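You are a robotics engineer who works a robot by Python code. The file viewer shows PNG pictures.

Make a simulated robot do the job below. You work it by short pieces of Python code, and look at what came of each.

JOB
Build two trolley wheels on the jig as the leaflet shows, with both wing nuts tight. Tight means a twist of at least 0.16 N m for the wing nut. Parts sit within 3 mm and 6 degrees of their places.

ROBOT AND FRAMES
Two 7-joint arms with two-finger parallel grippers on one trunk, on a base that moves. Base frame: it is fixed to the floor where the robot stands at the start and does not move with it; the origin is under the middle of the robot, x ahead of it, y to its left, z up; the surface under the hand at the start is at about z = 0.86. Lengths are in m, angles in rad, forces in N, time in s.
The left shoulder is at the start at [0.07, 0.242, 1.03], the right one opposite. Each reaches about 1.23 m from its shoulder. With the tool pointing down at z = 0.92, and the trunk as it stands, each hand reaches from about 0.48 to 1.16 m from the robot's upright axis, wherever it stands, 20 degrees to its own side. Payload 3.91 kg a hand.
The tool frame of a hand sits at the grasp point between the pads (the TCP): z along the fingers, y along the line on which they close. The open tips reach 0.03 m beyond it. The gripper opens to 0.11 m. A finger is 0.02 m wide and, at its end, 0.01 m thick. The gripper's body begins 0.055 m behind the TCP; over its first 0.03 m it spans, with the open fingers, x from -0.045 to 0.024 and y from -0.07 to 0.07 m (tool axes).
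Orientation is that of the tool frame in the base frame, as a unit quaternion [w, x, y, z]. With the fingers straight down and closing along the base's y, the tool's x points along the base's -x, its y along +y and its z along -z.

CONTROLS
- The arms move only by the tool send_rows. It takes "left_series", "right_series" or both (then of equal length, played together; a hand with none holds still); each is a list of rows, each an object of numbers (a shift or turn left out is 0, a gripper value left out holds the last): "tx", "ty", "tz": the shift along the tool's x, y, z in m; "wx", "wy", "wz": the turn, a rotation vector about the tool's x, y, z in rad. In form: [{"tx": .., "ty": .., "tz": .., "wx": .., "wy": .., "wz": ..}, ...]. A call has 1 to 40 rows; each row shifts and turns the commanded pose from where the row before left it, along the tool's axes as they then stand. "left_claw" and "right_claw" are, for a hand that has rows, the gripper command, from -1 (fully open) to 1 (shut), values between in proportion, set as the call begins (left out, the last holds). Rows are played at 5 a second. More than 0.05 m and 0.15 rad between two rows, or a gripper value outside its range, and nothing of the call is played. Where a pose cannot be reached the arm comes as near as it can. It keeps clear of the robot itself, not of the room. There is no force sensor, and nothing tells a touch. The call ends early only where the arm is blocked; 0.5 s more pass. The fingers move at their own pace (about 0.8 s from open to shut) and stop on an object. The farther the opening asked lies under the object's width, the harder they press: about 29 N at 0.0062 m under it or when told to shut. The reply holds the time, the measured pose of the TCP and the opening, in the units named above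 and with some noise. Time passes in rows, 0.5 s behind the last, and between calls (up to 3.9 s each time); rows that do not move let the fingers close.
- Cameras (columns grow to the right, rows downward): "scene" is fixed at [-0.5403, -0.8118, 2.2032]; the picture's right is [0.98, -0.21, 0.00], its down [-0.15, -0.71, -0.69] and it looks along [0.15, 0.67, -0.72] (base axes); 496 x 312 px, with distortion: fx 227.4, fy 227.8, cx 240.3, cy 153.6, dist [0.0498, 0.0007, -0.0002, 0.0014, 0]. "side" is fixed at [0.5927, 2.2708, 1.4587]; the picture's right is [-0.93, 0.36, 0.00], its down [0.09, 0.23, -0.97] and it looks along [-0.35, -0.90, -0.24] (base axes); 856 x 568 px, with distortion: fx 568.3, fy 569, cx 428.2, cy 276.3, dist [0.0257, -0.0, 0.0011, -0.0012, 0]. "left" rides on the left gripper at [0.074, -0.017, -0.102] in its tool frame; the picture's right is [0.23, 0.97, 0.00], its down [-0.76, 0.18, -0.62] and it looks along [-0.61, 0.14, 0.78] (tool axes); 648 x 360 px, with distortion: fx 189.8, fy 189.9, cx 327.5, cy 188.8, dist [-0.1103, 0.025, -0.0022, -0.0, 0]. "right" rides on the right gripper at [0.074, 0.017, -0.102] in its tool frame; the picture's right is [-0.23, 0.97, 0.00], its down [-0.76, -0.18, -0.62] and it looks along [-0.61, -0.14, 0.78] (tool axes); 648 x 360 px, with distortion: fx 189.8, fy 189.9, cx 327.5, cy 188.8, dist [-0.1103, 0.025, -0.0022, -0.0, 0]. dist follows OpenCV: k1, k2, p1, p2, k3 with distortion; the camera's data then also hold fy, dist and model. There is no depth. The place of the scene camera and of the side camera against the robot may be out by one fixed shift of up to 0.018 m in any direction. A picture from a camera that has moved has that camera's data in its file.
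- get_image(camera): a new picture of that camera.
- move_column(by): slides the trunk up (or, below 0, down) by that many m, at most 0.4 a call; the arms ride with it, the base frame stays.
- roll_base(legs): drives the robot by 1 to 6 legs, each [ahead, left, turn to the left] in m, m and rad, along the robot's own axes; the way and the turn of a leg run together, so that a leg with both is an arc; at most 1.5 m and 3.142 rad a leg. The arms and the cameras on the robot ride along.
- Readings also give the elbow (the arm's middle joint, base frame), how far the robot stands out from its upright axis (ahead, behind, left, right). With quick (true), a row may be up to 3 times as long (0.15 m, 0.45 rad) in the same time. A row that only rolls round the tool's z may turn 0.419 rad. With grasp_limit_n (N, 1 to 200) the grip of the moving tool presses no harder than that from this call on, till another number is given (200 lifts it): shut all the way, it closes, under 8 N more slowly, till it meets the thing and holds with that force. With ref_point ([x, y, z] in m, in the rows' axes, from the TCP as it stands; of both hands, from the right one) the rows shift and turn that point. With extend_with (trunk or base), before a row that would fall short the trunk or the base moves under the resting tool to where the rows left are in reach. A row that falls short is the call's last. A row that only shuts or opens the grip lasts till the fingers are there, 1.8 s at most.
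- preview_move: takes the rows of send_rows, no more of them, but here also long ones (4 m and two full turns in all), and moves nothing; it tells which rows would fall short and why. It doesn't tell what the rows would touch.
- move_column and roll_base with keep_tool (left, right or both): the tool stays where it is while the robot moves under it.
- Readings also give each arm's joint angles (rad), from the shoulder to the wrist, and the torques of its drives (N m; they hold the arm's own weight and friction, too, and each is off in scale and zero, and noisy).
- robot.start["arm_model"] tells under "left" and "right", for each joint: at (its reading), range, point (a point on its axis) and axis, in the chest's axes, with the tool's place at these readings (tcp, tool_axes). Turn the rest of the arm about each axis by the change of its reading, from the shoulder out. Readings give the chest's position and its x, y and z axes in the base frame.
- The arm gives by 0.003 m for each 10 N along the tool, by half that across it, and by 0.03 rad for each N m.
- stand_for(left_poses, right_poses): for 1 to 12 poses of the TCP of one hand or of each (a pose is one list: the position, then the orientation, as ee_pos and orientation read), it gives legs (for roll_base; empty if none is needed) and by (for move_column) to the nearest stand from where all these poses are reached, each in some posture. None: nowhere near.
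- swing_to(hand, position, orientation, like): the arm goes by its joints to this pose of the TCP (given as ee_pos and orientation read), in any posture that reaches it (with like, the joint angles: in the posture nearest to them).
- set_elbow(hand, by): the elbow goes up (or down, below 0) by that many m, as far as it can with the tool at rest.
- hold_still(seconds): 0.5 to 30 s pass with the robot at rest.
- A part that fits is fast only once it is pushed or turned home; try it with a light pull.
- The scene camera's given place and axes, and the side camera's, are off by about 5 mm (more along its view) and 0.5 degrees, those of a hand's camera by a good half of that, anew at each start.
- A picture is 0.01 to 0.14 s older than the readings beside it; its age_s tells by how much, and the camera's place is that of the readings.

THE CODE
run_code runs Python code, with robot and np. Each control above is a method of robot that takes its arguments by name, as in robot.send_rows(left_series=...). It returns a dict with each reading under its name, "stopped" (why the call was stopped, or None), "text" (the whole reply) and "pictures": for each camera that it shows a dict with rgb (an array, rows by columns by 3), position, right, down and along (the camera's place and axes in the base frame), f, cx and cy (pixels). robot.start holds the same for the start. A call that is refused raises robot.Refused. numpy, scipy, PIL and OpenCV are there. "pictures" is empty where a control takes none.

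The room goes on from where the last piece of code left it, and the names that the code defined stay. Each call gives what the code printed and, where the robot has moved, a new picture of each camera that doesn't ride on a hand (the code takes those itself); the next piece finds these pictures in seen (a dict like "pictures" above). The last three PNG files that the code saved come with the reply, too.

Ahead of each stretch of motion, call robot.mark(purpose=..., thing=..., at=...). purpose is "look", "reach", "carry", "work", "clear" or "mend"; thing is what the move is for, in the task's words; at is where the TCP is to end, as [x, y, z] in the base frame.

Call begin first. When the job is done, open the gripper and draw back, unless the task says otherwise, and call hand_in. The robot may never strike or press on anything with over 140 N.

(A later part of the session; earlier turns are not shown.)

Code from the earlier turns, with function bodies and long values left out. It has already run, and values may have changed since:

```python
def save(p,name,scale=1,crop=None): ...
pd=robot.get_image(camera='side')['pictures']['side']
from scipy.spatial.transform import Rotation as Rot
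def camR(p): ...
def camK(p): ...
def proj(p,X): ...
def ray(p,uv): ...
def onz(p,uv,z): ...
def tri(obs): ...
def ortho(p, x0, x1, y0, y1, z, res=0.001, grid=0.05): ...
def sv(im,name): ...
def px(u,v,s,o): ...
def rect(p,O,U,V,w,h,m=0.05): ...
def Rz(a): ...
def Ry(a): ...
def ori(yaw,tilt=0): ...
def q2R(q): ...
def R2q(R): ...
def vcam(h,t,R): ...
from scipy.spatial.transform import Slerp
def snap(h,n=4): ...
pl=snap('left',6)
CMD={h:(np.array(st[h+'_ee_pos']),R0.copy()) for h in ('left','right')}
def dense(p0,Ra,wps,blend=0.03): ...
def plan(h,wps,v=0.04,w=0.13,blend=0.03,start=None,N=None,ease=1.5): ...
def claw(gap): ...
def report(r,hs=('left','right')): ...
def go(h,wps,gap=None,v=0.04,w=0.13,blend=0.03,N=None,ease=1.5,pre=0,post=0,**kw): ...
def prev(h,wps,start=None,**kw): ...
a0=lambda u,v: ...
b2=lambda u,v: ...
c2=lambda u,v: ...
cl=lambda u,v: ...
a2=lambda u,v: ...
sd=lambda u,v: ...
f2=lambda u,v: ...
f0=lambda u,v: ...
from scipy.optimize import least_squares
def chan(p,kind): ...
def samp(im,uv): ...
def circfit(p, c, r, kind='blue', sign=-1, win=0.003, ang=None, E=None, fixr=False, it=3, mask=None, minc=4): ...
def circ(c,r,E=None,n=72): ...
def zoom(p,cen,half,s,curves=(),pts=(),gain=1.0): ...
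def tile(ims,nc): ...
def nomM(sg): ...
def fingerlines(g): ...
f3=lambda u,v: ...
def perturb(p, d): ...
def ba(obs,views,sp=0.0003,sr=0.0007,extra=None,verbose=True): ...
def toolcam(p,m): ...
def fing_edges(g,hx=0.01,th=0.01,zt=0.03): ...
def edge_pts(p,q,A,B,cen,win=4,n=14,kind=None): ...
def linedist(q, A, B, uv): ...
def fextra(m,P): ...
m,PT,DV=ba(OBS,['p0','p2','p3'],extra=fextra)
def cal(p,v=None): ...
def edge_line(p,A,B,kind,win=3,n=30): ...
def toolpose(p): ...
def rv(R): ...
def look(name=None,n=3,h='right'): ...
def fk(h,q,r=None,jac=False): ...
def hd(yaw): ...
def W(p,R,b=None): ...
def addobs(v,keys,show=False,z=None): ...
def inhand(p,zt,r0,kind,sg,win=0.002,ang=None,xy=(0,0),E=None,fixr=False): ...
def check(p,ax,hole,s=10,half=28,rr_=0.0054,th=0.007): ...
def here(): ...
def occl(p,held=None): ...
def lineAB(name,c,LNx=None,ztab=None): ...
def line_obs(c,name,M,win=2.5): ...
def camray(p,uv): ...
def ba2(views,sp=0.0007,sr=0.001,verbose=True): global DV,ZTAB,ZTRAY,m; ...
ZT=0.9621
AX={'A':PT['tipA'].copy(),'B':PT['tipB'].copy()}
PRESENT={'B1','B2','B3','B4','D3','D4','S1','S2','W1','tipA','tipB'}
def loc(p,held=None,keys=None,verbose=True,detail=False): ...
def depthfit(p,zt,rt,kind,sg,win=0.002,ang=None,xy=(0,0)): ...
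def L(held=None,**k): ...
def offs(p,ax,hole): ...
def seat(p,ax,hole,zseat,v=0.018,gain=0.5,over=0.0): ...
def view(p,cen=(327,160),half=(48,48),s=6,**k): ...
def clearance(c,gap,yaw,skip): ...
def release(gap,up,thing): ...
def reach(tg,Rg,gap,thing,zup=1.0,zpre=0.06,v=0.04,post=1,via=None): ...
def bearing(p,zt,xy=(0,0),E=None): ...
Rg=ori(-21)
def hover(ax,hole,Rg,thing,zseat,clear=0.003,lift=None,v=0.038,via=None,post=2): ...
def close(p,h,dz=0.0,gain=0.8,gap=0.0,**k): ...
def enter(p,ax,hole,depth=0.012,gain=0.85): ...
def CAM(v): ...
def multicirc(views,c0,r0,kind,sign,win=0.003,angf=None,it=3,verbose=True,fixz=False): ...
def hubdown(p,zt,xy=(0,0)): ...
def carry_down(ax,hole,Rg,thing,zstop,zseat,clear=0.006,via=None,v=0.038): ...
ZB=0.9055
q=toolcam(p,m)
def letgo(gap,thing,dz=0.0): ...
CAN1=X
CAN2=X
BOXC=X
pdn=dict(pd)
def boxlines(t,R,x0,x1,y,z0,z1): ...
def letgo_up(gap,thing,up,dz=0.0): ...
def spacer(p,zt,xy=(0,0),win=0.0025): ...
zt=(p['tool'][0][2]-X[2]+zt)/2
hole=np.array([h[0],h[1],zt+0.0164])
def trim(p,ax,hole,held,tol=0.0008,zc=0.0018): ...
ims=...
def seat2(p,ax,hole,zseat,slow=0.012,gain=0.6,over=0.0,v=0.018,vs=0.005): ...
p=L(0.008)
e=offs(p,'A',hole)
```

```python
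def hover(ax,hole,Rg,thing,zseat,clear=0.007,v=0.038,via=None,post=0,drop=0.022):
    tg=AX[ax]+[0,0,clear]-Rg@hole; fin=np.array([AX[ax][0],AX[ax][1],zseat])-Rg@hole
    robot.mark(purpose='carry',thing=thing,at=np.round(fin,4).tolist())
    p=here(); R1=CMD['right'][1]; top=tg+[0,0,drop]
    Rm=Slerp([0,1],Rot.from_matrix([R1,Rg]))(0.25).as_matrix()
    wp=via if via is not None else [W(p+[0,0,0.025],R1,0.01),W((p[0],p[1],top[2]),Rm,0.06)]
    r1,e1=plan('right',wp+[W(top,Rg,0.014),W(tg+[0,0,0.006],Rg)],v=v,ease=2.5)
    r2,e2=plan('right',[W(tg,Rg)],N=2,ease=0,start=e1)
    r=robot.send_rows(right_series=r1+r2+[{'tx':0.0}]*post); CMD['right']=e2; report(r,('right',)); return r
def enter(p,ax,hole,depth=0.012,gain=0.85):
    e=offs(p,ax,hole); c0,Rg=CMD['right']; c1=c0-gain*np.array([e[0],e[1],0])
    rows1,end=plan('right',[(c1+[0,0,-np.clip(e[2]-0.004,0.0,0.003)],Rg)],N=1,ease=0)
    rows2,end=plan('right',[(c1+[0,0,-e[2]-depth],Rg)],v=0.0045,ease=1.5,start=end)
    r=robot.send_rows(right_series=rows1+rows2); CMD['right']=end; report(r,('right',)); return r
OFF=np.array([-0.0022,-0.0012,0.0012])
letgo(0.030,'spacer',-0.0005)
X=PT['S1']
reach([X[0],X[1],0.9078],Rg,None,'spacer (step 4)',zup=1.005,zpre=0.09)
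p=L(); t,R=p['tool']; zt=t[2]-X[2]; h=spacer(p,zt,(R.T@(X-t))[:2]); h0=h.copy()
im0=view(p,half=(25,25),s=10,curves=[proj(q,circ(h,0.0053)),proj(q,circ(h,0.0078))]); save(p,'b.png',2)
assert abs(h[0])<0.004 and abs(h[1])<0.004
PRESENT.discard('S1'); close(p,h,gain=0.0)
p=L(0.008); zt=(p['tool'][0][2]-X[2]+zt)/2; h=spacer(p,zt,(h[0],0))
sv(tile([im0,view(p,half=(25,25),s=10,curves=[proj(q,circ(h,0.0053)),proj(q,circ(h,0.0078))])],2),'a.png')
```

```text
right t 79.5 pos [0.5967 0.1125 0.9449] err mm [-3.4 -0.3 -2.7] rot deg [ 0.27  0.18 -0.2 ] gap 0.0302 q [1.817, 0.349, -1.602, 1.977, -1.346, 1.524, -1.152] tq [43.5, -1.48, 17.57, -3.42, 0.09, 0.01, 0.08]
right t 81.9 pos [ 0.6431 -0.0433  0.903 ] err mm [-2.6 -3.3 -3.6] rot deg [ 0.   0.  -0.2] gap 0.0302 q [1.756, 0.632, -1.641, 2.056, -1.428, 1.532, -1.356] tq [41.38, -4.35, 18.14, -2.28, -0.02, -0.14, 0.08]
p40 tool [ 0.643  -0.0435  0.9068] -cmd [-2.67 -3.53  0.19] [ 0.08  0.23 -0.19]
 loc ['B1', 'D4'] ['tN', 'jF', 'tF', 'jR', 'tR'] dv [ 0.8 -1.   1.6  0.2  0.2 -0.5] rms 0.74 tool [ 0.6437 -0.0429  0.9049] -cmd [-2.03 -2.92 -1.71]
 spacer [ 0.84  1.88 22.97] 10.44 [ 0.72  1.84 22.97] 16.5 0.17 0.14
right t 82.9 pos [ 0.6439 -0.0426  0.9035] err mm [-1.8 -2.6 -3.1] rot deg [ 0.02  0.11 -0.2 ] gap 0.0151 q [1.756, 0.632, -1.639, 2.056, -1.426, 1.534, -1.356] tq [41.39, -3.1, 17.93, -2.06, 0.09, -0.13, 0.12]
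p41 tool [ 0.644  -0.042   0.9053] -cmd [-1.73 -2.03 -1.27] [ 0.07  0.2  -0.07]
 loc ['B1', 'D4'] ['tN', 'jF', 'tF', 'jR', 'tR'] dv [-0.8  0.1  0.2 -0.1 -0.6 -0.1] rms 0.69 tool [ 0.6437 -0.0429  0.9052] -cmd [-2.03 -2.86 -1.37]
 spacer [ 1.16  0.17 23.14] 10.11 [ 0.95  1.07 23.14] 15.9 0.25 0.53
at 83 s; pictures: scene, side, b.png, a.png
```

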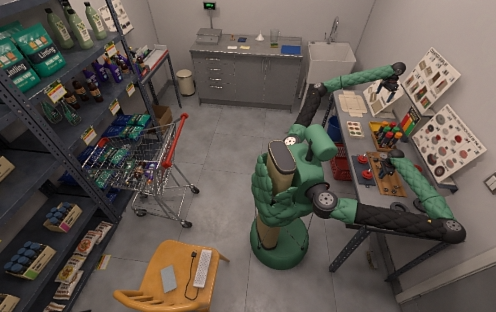

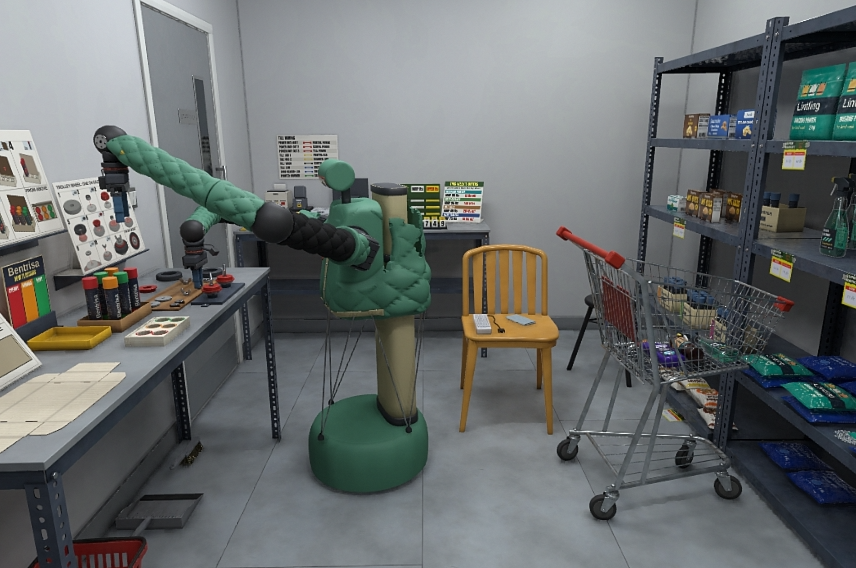

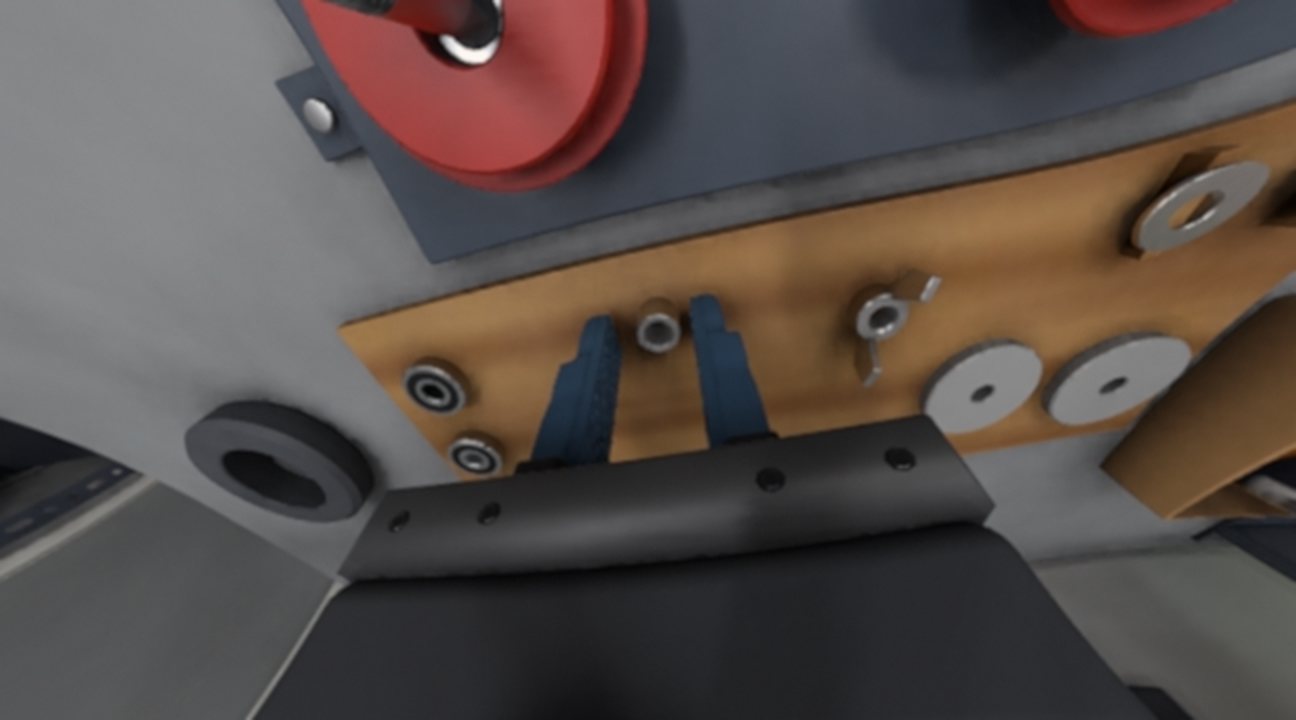

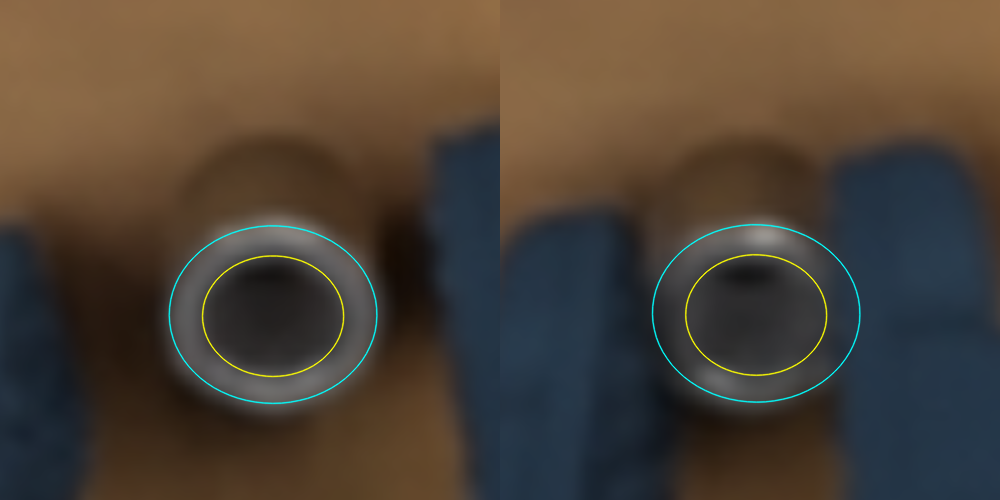

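```python
OFF=np.array([-0.0021,-0.0020,-0.0010])
hole=np.array([0.00095,-0.00025,zt+0.0164])
hover('B',hole,Rg,'spacer onto the right axle',ZB)
p=L(0.008); e=offs(p,'B',hole)
cvh=[proj(q,circ([*hole[:2],zt],0.0078))]
ims=[view(p,half=(25,25),s=10,cen=(327,155),curves=cvh+[proj(p['cam'],circ(AX['B'],0.004))])]
if np.hypot(e[0],e[1])<0.0025:
    enter(p,'B',hole,depth=0.010); p=L(0.008); offs(p,'B',hole)
    ims.append(view(p,half=(25,25),s=10,cen=(327,155),curves=cvh+[proj(p['cam'],circ(AX['B'],0.004))]))
sv(tile(ims,2),'a.png')
```

```text
right t 85.6 pos [ 0.548  -0.0223  1.0082] err mm [-2.7 -1.4 -1.4] rot deg [ 0.02  0.11 -0.2 ] gap 0.0151 q [1.89, 0.613, -1.532, 2.187, -1.236, 1.597, -1.189] tq [37.1, -4.57, 15.81, -4.44, -0.05, -0.16, 0.13]
p42 tool [ 0.5481 -0.0225  1.0102] -cmd [-2.5  -1.6   0.56] [ 0.07  0.24 -0.17]
 loc ['tipA'] ['jN', 'tN', 'jL', 'tL', 'jR', 'tR'] dv [ 0.3 -0.2  0.5 -0.1  0.1 -0.1] rms 0.33 tool [ 0.5484 -0.0224  1.0097] -cmd [-2.22 -1.46  0.09]
 hole - axle mm [-0.27  0.59  8.09]
 hole - axle mm [-0.27  0.59  8.09]
right t 87.2 pos [ 0.5498 -0.0227  0.9918] err mm [-1.1 -1.3  0.3] rot deg [ 0.06  0.34 -0.09] gap 0.0151 q [1.88, 0.614, -1.557, 2.197, -1.258, 1.576, -1.187] tq [37.17, -2.91, 15.8, -5.72, -0.58, -0.16, 0.09]
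p43 tool [ 0.5487 -0.022   0.9921] -cmd [-2.17 -0.53  0.58] [ 0.15  0.43 -0.15]
 loc ['tipA'] ['jN', 'tN', 'jL', 'tL', 'jR', 'tR'] dv [-0.7 -0.   0.2 -0.4 -0.2 -0.7] rms 0.57 tool [ 0.5484 -0.0226  0.992 ] -cmd [-2.48 -1.2   0.46]
 hole - axle mm [-0.44  0.38 -9.62]
at 87 s; pictures: scene, side, a.png
```

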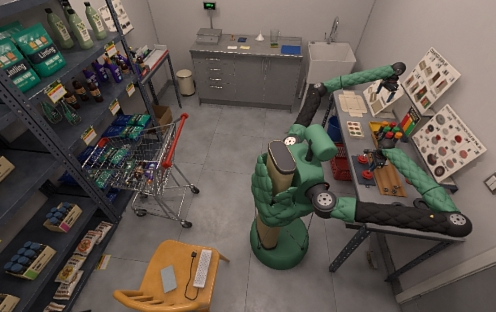

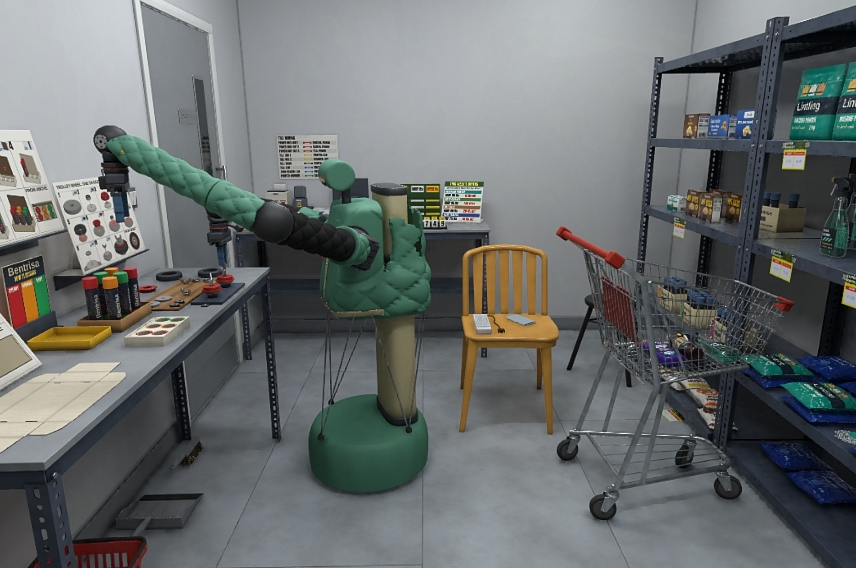

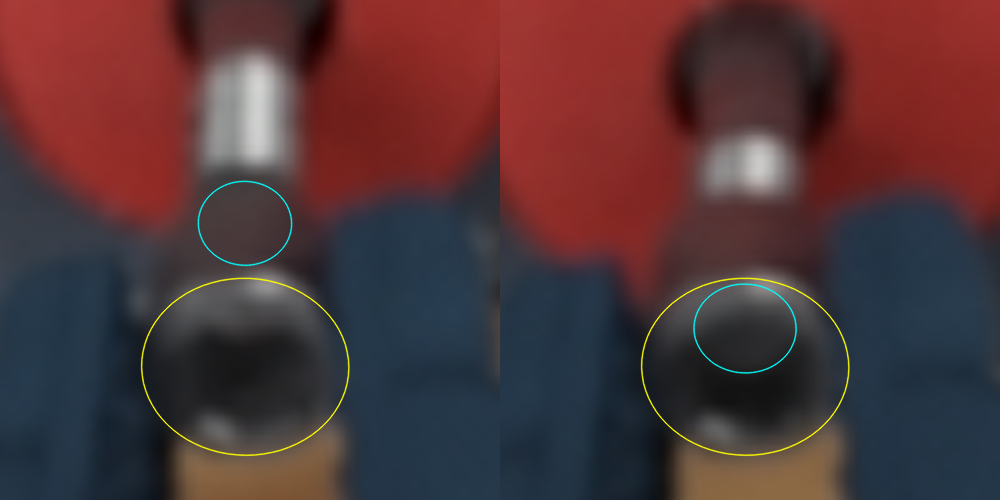

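```python
seat2(p,'B',hole,0.9078,gain=0.5)
p=L(0.008); e=offs(p,'B',hole); print('bottom',ZT+e[2])
im0=view(p,half=(40,40),s=6,cen=(327,160),curves=cvh,gain=1.4)
T1,e=tri([(CAM('p0'),f3(590,91)),(CAM('p6'),f3(421,408)),(CAM('p3'),f3(170,224))]); print(T1,e)
T2,e=tri([(CAM('p0'),f3(626,241)),(CAM('p3'),f3(398,437)),(CAM('p20'),f3(287,492))]); print(T2,e)
ims=[im0]
TY=[]
for X,vs in((T1,['p0','p3','p6','p40','p12','p7']),(T2,['p0','p3','p20','p34'])):
    a=multicirc(vs,[X[0],X[1],0.881],0.030,'gray',1,0.005,angf=np.arange(-70,71,5)+180)
    b=multicirc(vs,[a[0],a[1],0.878],0.051,'gray',1,0.004,angf=np.arange(-80,81,5)+180)
    c_=multicirc(vs,[a[0],a[1],0.862],0.051,'gray',1,0.004,angf=np.arange(-80,81,5))
    TY.append((a,b,c_))
    for v in vs[:3]:
        c=CAM(v); ims.append(zoom(c,proj(c,a[:3]),(40 if v!='p3' else 80),(6 if v!='p3' else 3),[proj(c,circ(x[:3],x[3])) for x in (a,b,c_)],gain=1.6))
sv(tile(ims,3),'a.png')
```

```text
hole - axle mm [-0.44  0.38 -9.62]
right t 88.7 pos [ 0.5489 -0.0222  0.9461] err mm [-2.2 -0.6 -0.8] rot deg [-0.05  0.36 -0.09] gap 0.0151 q [1.824, 0.616, -1.592, 2.222, -1.335, 1.545, -1.173] tq [37.35, -2.26, 15.88, -5.1, -0.64, 0.08, 0.09]
p44 tool [ 0.5487 -0.0225  0.9475] -cmd [-2.41 -0.91  0.68] [-0.01  0.34 -0.12]
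 loc ['W1'] ['jN', 'tN', 'jL', 'tL', 'jR'] dv [-0.4 -0.5  0.   0.2 -0.2  0.2] rms 0.7 tool [ 0.5481 -0.0227  0.9472] -cmd [-2.99 -1.06  0.36]
 hole - axle mm [ -0.67   0.24 -54.4 ]
bottom 0.907698368433333
[ 0.59403333 -0.29177016  0.87909844] [array([-0.23, -1.49]), array([-1.3 ,  1.87]), array([7.31, 0.73])]
[ 0.75534925 -0.29701761  0.87852888] [array([0.21, 0.22]), array([-1.98,  0.67]), array([ 2.39, -0.99])]
[ 0.5996 -0.2935  0.881 ] dia 59.36 mad 0.32 154 ['p0', 'p3', 'p6', 'p40', 'p12', 'p7']
[ 0.5998 -0.2954  0.8801] dia 95.8 mad 0.56 162 ['p0', 'p3', 'p6', 'p40', 'p12', 'p7']
[ 0.6    -0.2936  0.8622] dia 99.21 mad 0.39 162 ['p0', 'p3', 'p6', 'p40', 'p12', 'p7']
[ 0.7576 -0.2979  0.8814] dia 59.91 mad 0.53 107 ['p0', 'p3', 'p20', 'p34']
[ 0.7598 -0.2988  0.8801] dia 98.26 mad 0.33 110 ['p0', 'p3', 'p20', 'p34']
[ 0.7595 -0.2985  0.8607] dia 99.14 mad 0.54 109 ['p0', 'p3', 'p20', 'p34']
at 89 s; pictures: scene, side, a.png
```

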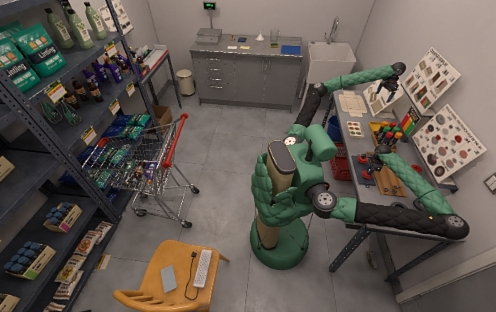

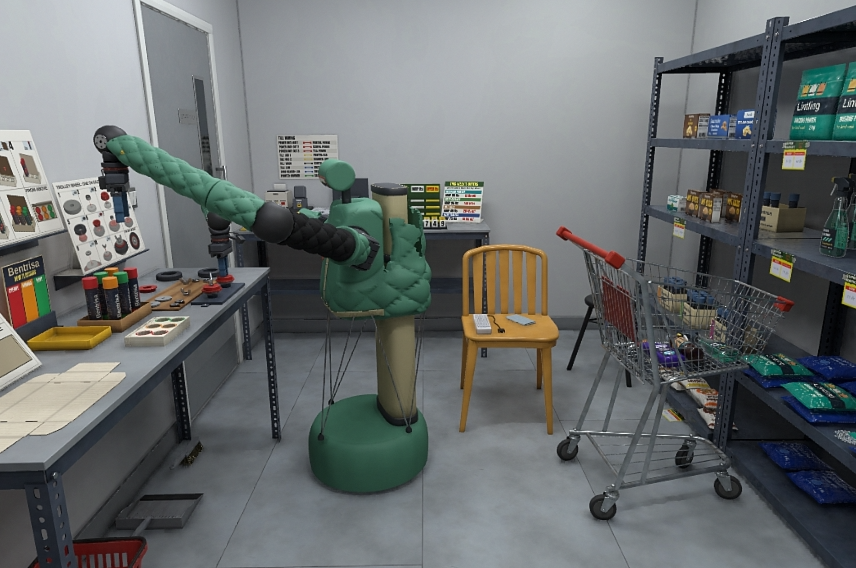

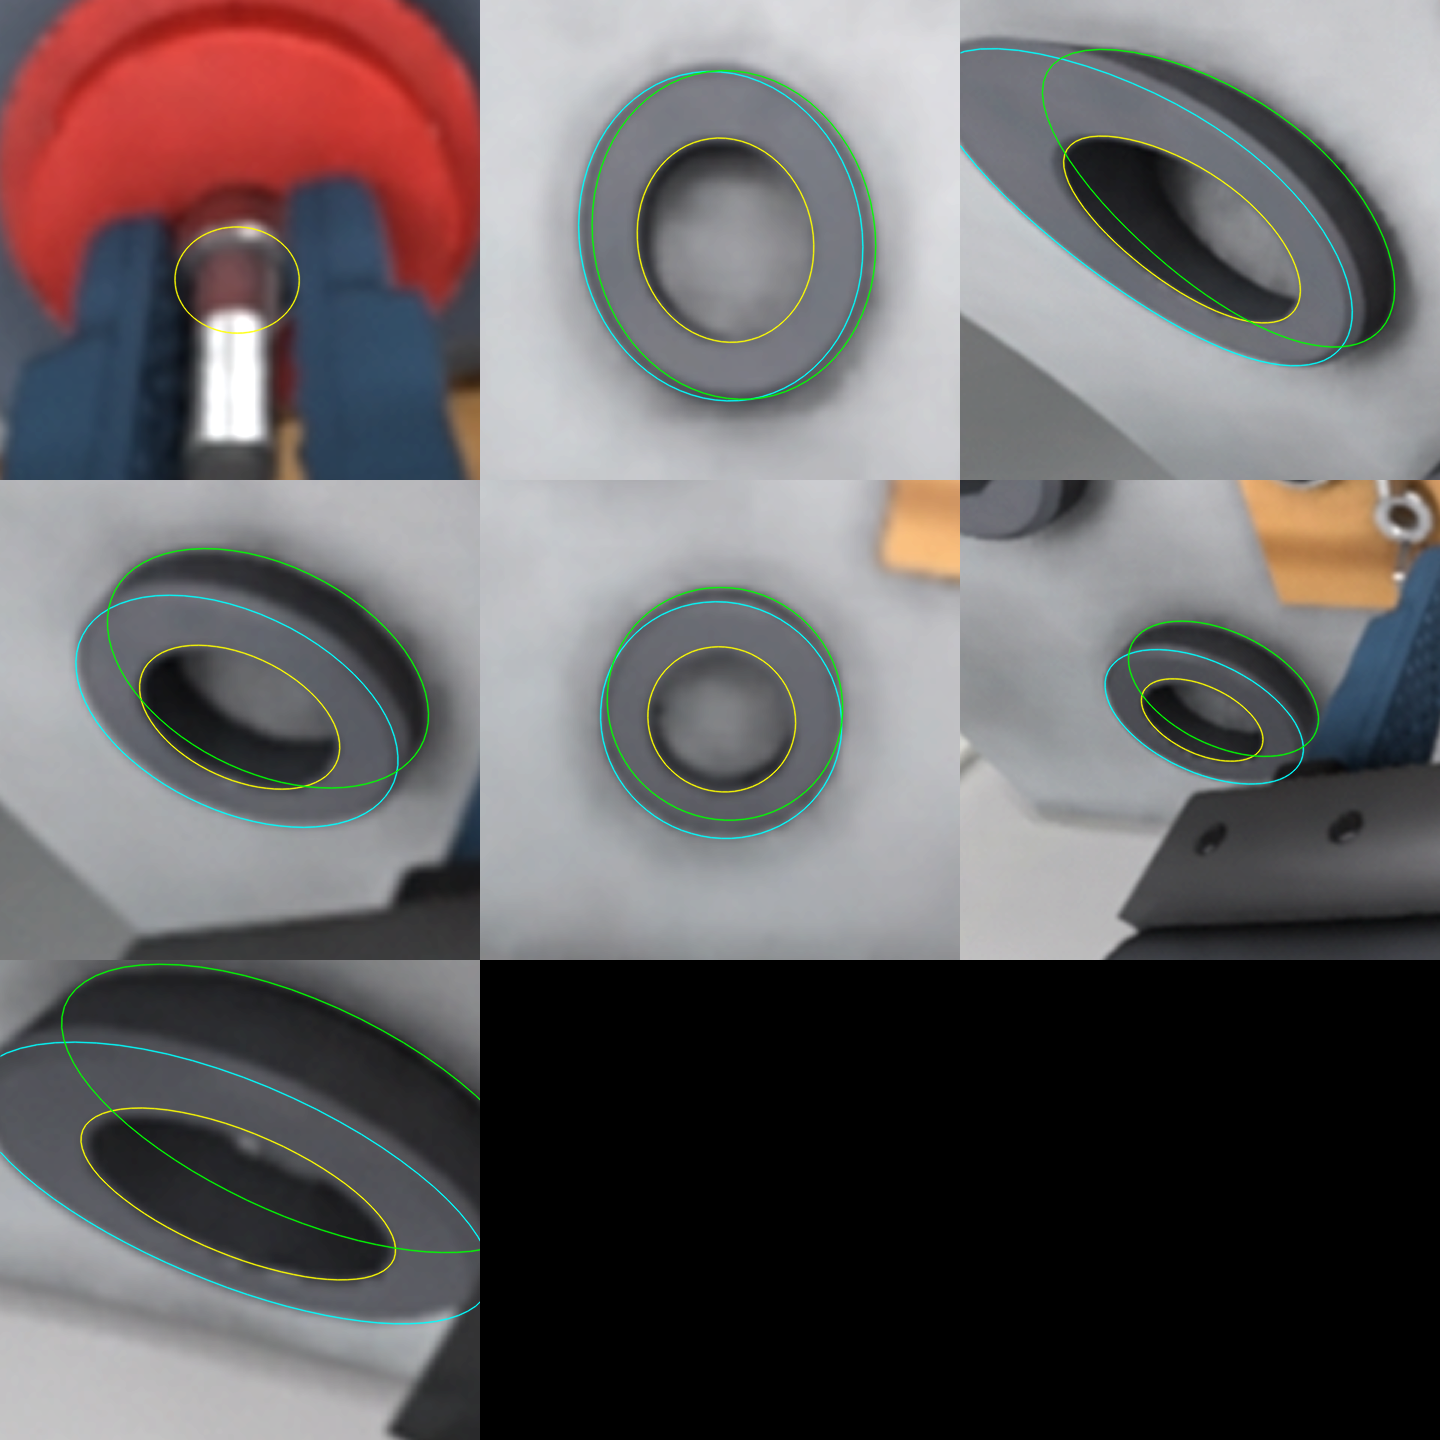

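```python
c1=CAM('p1'); c0_=CAM('p0')
sv(tile([zoom(c0_,(345,182),35,8),zoom(c1,(230,60),35,8),zoom(c1,(470,30),35,8),zoom(pl,(185,160),35,8),zoom(pdn,(75,280),35,8,gain=1.4),zoom(pdn,(140,250),35,8,gain=1.4)],3),'a.png')
```

```text
at 89 s; pictures: a.png
```

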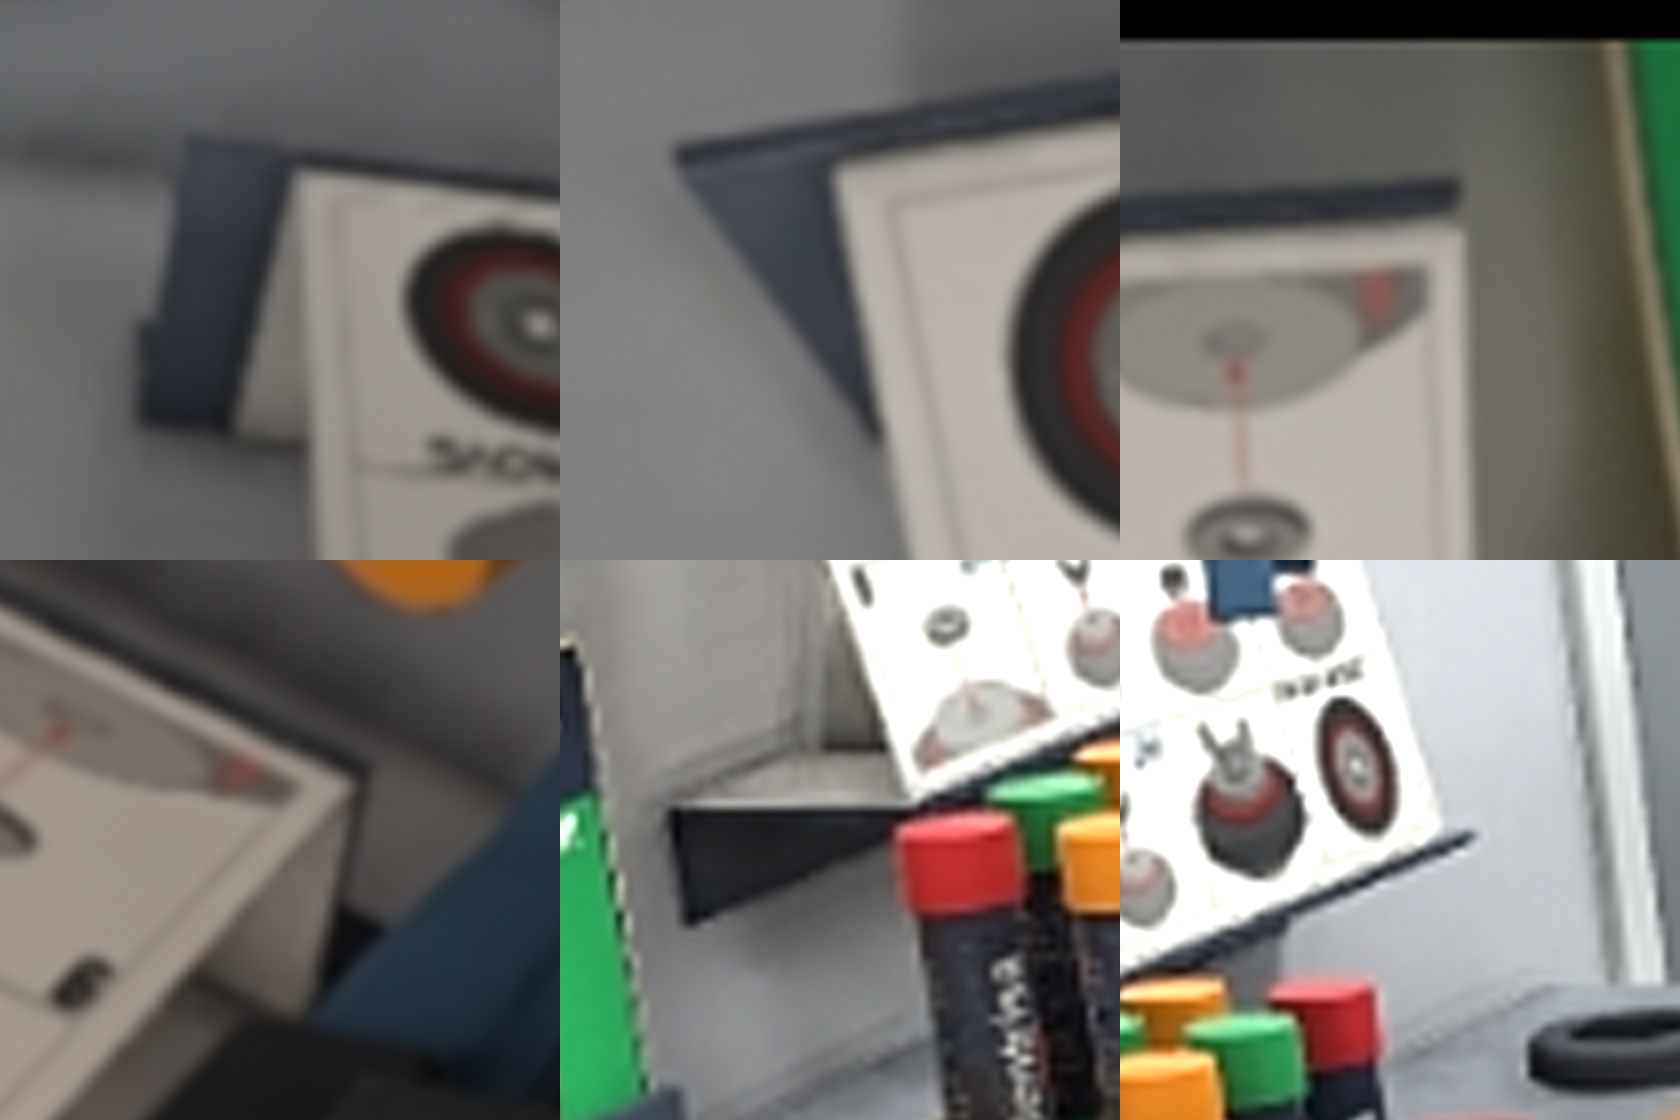

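```python
def pnp(p,pairs,sp=0.004,sr=0.008,s=0.4):
    P=np.array([a for a,b in pairs]); U_=np.array([b for a,b in pairs])
    o=least_squares(lambda d:np.r_[d[:3]/sp,d[3:]/sr,(proj(perturb(p,d),P)-U_).ravel()/s],np.zeros(6),x_scale=0.001,loss='soft_l1'); print('pnp',np.round(o.x*1e3,1),np.round(o.fun[6:]*s,1)); return perturb(p,o.x)
PLc=pnp(pl,[(PT['D3'],cl(693,98)[1]),(PT['D4'],cl(860,237)[1]),(PT['S2'],cl(886,105)[1]),(PT['W2'],cl(951,33)[1]),(PT['trayNL'],cl(1042,18)[1]),(np.array([0.6862,0.2809,0.8741]),cl(1238,0)[1])])
PDc=pnp(pd,[(AX['A'],sd(905,210)[1]),(AX['B'],sd(1068,105)[1]),(PT['D1'],sd(592,378)[1]),(PT['D2'],sd(425,440)[1]),(PT['D3'],sd(335,515)[1]),(np.array([0.6862,0.2809,0.8741]),sd(600,680)[1]),(np.array([0.759,-0.2985,0.8815]),sd(410,217)[1])],0.012,0.009)
zz=lambda cen,u,v:(cen[0]-35+(u+0.5)/8-0.5,cen[1]-35+(v+0.5)/8-0.5)
nv_=hd(-20.75); mv_=np.array([-nv_[1],nv_[0],0])
def nm(X): return np.round([X@nv_,X@mv_,X[2]],4)
G={}
for k,o in {'shelfR':[(c0_,zz((345,182),188,138)),(c1,zz((230,60),675-560,157)),(PDc,zz((140,250),1475-1120,833-560))],
 'leafBR':[(c0_,zz((345,182),295,173)),(c1,zz((230,60),835-560,165)),(PDc,zz((140,250),1440-1120,836-560))],
 'shelfL':[(c1,zz((470,30),1458-1120,190)),(PLc,zz((185,160),370,763-560))],
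 'leafBL':[(c1,zz((470,30),1462-1120,225)),(PLc,zz((185,160),352,778-560)),(PDc,zz((75,280),912-560,802-560))],
 'leafTL':[(c1,f3(961,376)),(PDc,px(75,130,10,(45,170))),(PLc,f3(15,668))],
 'H3':[(c0_,f3(778,264)),(PLc,cl(228,150)[1]),(CAM('p3'),f3(657,444))]}.items():
    X,e=tri(o); G[k]=X; print(k,np.round(X,4),'n,m,z',nm(X),e)
for k,c,uv in(('H3',PLc,cl(228,150)[1]),('H3',c0_,f3(778,264)),('H4',PLc,cl(583,500)[1])):
    f=circfit(c,onz(c,uv,0.8741),0.035,'red',-1,0.006); print(k,np.round(f['c'],4),nm(f['c']),f['r'],f['mad']); G[k]=f['c']
print('T2',nm(np.array([0.759,-0.2985,0.88])),'cans',nm(CAN1),nm(CAN2),'box',nm(BOXC),'trayFR',nm(PT['trayFR']),nm(PT['trayFL']))
print('wall',nm(onz(c0_,zz((345,182),60,160),0.8597)),nm(onz(c1,f3(185,58),0.8597)))
```

```text
pnp [ -0.5   1.1  -2.3   0.9  12.8 -17.9] [ 0.3 -0.1  0.   0.7 -0.4 -0.   0.2 -0.1 -0.5  0.1  0.2 -0.3]
pnp [ 1.4  9.   6.7 -0.1  0.6 -1.6] [-0.1  0.1 -0.1  0.1 -0.1 -0.2 -0.1  0.   0.4 -0.   0.1  0.1  0.  -0.1]
shelfR [ 0.8187 -0.2625  0.9952] n,m,z [0.8586 0.0445 0.9952] [array([-0.14,  0.69]), array([-0.39, -1.7 ]), array([-0.01, -0.24])]
leafBR [ 0.8321 -0.2369  0.9995] n,m,z [0.8621 0.0733 0.9995] [array([-0.29,  0.49]), array([-0.03, -1.57]), array([-0.05, -0.28])]
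shelfL [0.9792 0.1588 0.9931] n,m,z [0.8594 0.4955 0.9931] [array([ 1.3 , -2.61]), array([-1.02,  1.25])]
leafBL [0.9799 0.1584 0.9989] n,m,z [0.8603 0.4953 0.9989] [array([ 0.83, -3.24]), array([-0.38,  0.91]), array([-0.38, -0.65])]
leafTL [1.0296 0.1413 1.2971] n,m,z [0.9127 0.4969 1.2971] [array([ 0.45, -1.72]), array([-0.45, -0.69]), array([-6.91,  2.46])]
H3 [ 0.8285 -0.1158  0.8691] n,m,z [0.8158 0.1852 0.8691] [array([-0.43,  0.26]), array([ 1.44, -1.07]), array([0.11, 1.92])]
H3 [ 0.8317 -0.1133  0.8741] [0.8179 0.1888 0.8741] 0.03527232054701595 0.00039903693945940455
H3 [ 0.8272 -0.1164  0.8741] [0.8148 0.1843 0.8741] 0.03463634659871495 0.0002652677345640446
H4 [ 0.9397 -0.0252  0.8741] [0.8876 0.3094 0.8741] 0.03507189371682126 0.0005582457877752224
T2 [ 0.8155 -0.0102  0.88  ] cans [0.7014 0.4978 1.0169] [0.7622 0.4964 1.0164] box [0.6695 0.4608 0.8959] trayFR [0.7472 0.0453 0.866 ] [0.748  0.4416 0.8694]
wall [0.9531 0.0141 0.8597] [ 0.9576 -0.2071  0.8597]
at 89 s; pictures: none, as the robot has not moved
```

```python
OFF=np.array([-0.0023,-0.0015,0.0])
letgo_up(0.11,'spacer',0.0,0.0) if 0 else letgo(0.11,'spacer',0.001)
XT=np.array([0.5998,-0.294,0.8815]); pp=here()
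robot.mark(purpose='reach',thing='tyre (step 5)',at=[0.5998,-0.294,0.898])
go('right',[W((pp[0],pp[1],1.012),Rg,0.035),W((XT[0],XT[1],0.99),Rg,0.06),W((XT[0],XT[1],0.924),Rg)],v=0.042,ease=2.5)
p=L(); t,R=p['tool']; zt=t[2]-XT[2]
def tyre(p,zt,xy=(0,0),win=0.004):
    a=inhand(p,zt,0.0297,'gray',1,win,xy=xy,ang=np.arange(95,266,5))
    print(' tyre',np.round(a['c']*1e3,2),round(a['r']*2e3,2),round(a['mad']*1e3,2),a['n']); return a['c']
h=tyre(p,zt); save(p,'b.png',2)
sv(view(p,half=(85,70),s=7,cen=(327,145),curves=[proj(q,circ(h,0.0297)),proj(q,circ(h+[0,0,0.003],0.05))],gain=1.6),'a.png')
```

```text
right t 89.9 pos [ 0.5492 -0.0225  0.9471] err mm [-1.9 -0.9 -0.8] rot deg [-0.2   0.15  0.02] gap 0.1102 q [1.826, 0.614, -1.592, 2.22, -1.333, 1.55, -1.173] tq [37.73, -3.86, 16.18, -3.22, -0.03, -0.3, 0.14]
right t 93.3 pos [ 0.6    -0.2952  0.9238] err mm [-2.1 -2.7 -0.2] rot deg [-0.2   0.15  0.02] gap 0.1102 q [1.798, 1.134, -1.635, 2.217, -1.415, 1.627, -1.691] tq [29.29, -7.49, 16.77, -1.56, 0.06, 0.02, 0.21]
p45 tool [ 0.6003 -0.2943  0.923 ] -cmd [-1.77 -1.8  -0.96] [-0.12  0.23 -0.09]
 loc ['B1', 'B2'] ['tF', 'tR'] dv [-1.3  0.4 -1.2  0.1 -0.1  0. ] rms 1.49 tool [ 0.5992 -0.2952  0.9242] -cmd [-2.88 -2.65  0.22]
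 tyre [ 1.18  1.07 42.72] 58.68 0.14 35
at 93 s; pictures: scene, side, b.png, a.png
```

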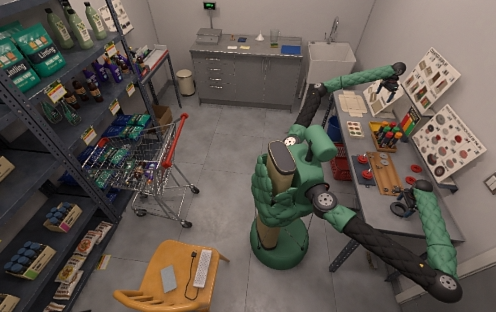

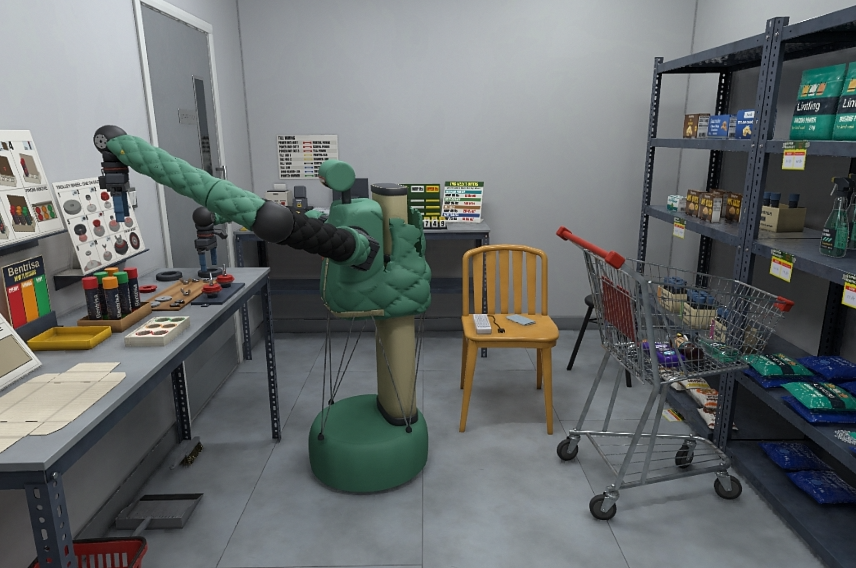

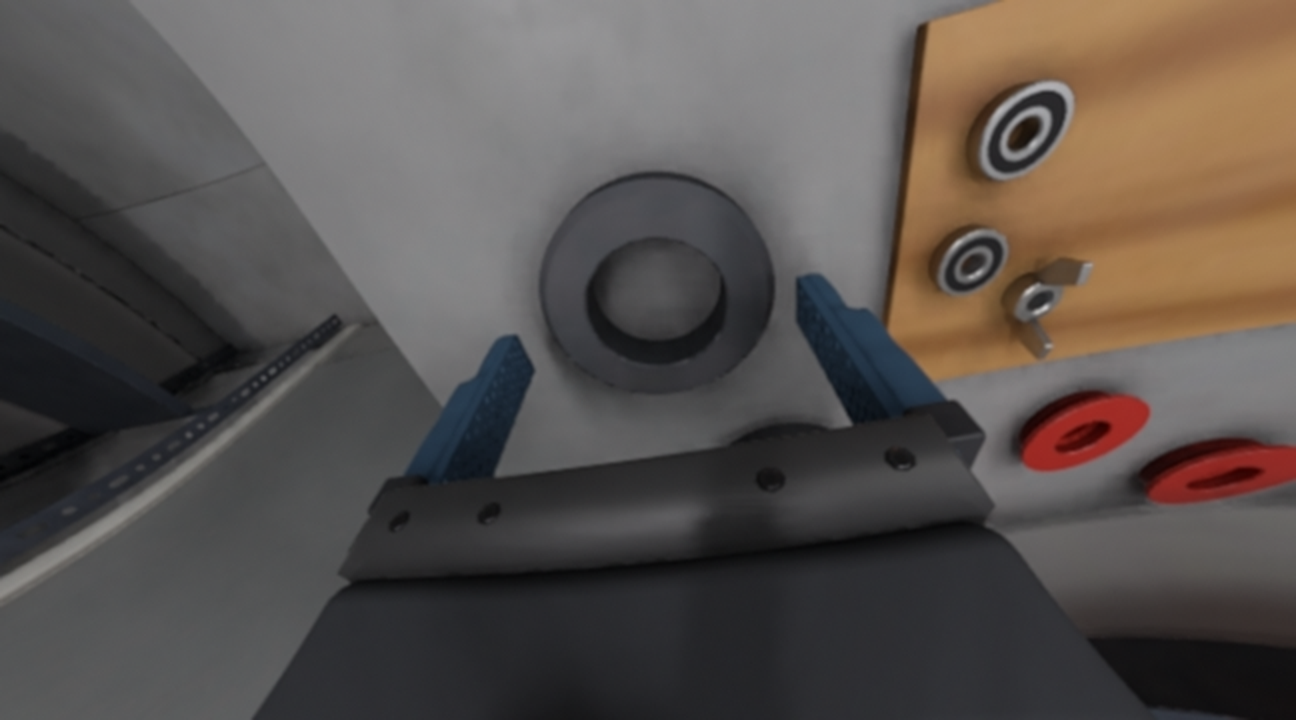

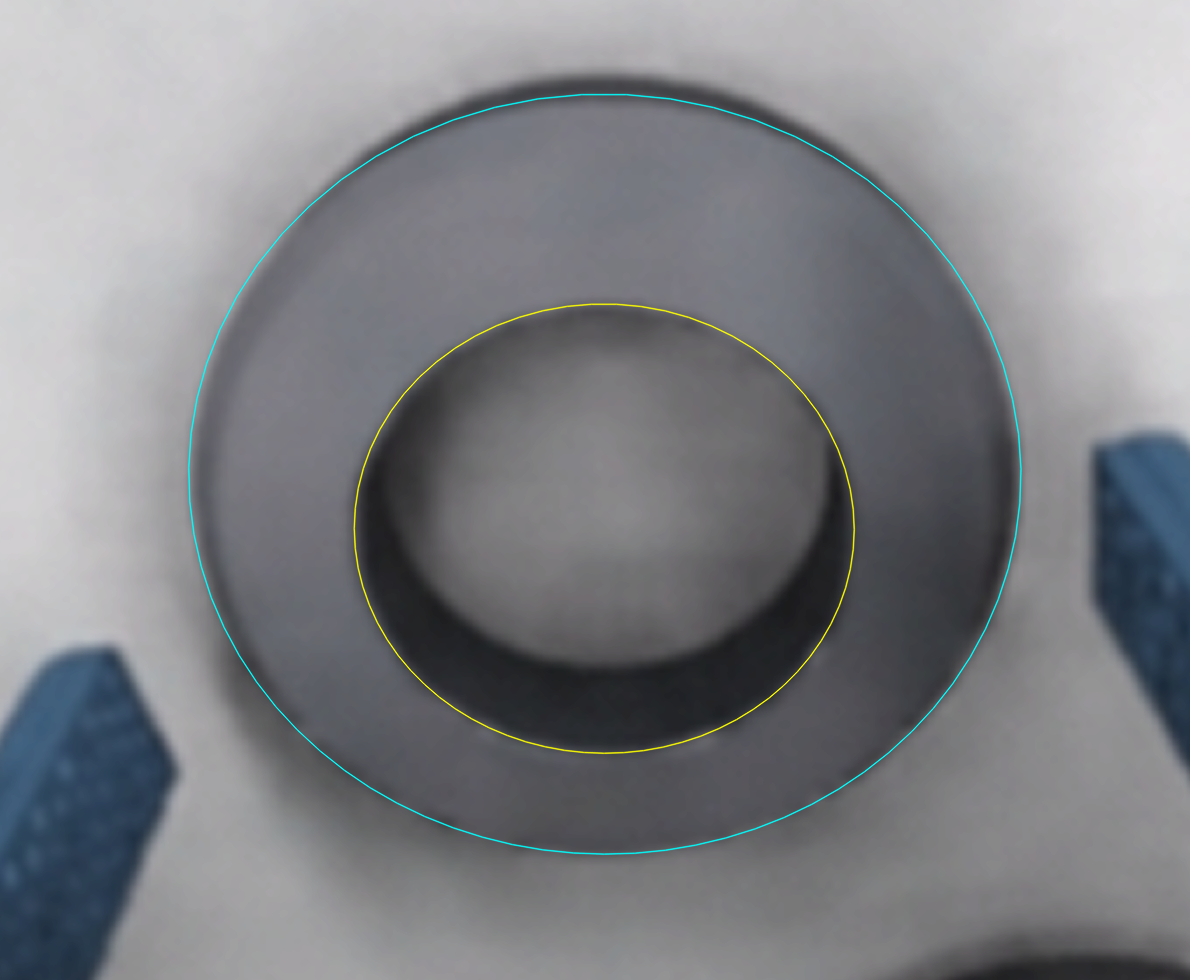

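```python
d=Rg@np.array([h[0],h[1],0])
go('right',[(CMD['right'][0]+d*0.8+[0,0,-0.026],Rg)],v=0.012)
close(p,h,gain=0)
p=L(0.05); zt=p['tool'][0][2]-XT[2]; h=tyre(p,zt)
def tyre2(p,zt,xy,r=0.02935):
    # top edge of the bore on the far side, and all round
    a=inhand(p,zt,r,'gray',1,0.002,xy=xy,ang=np.arange(85,276,5)); b=inhand(p,zt,r,'gray',1,0.002,xy=xy)
    c=inhand(p,zt+0.0218,r,'gray',-1,0.002,xy=xy,ang=np.arange(100,261,5),fixr=True)
    for f in(a,b,c):
        if f: print('  ',np.round(f['c']*1e3,2),round(f['r']*2e3,2),round(f['mad']*1e3,2),f['n'])
    return a,b,c
fa=tyre2(p,zt,h[:2])
sv(view(p,half=(85,70),s=7,cen=(327,160),curves=[proj(q,circ(h,0.02935)),proj(q,circ(h+[0,0,0.0218],0.02935)),proj(q,circ(h+[0,0,0.003],0.05))],gain=1.6),'a.png')
```

```text
right t 94.4 pos [ 0.6008 -0.2934  0.8974] err mm [-0.7 -2.  -0.6] rot deg [-0.18  0.27  0.02] gap 0.1102 q [1.761, 1.136, -1.648, 2.227, -1.456, 1.599, -1.684] tq [28.57, -7.6, 16.76, -1.27, 0.01, -0.21, 0.13]
right t 95.7 pos [ 0.5986 -0.2926  0.8988] err mm [-2.9 -1.2  0.8] rot deg [-0.2   0.15  0.02] gap 0.0993 q [1.759, 1.136, -1.646, 2.227, -1.456, 1.599, -1.686] tq [28.45, -6.85, 16.36, -1.27, 0.15, -0.16, 0.12]
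p46 tool [ 0.6001 -0.2922  0.8979] -cmd [-1.45 -0.8  -0.1 ] [-0.14  0.28 -0.02]
 loc ['B1', 'B2'] ['tF', 'tR'] dv [-2.   0.5 -2.7 -0.   0.   0.2] rms 1.27 tool [ 0.5979 -0.2931  0.9003] -cmd [-3.65 -1.7   2.35]
 tyre [-1.55 -0.45 18.85] 58.94 0.15 35
   [-1.29 -0.47 18.85] 59.31 0.15 39
   [-1.03 -0.28 18.85] 59.73 0.16 72
   [-2.08 -0.41 40.65] 58.7 0.12 33
at 96 s; pictures: scene, side, a.png
```

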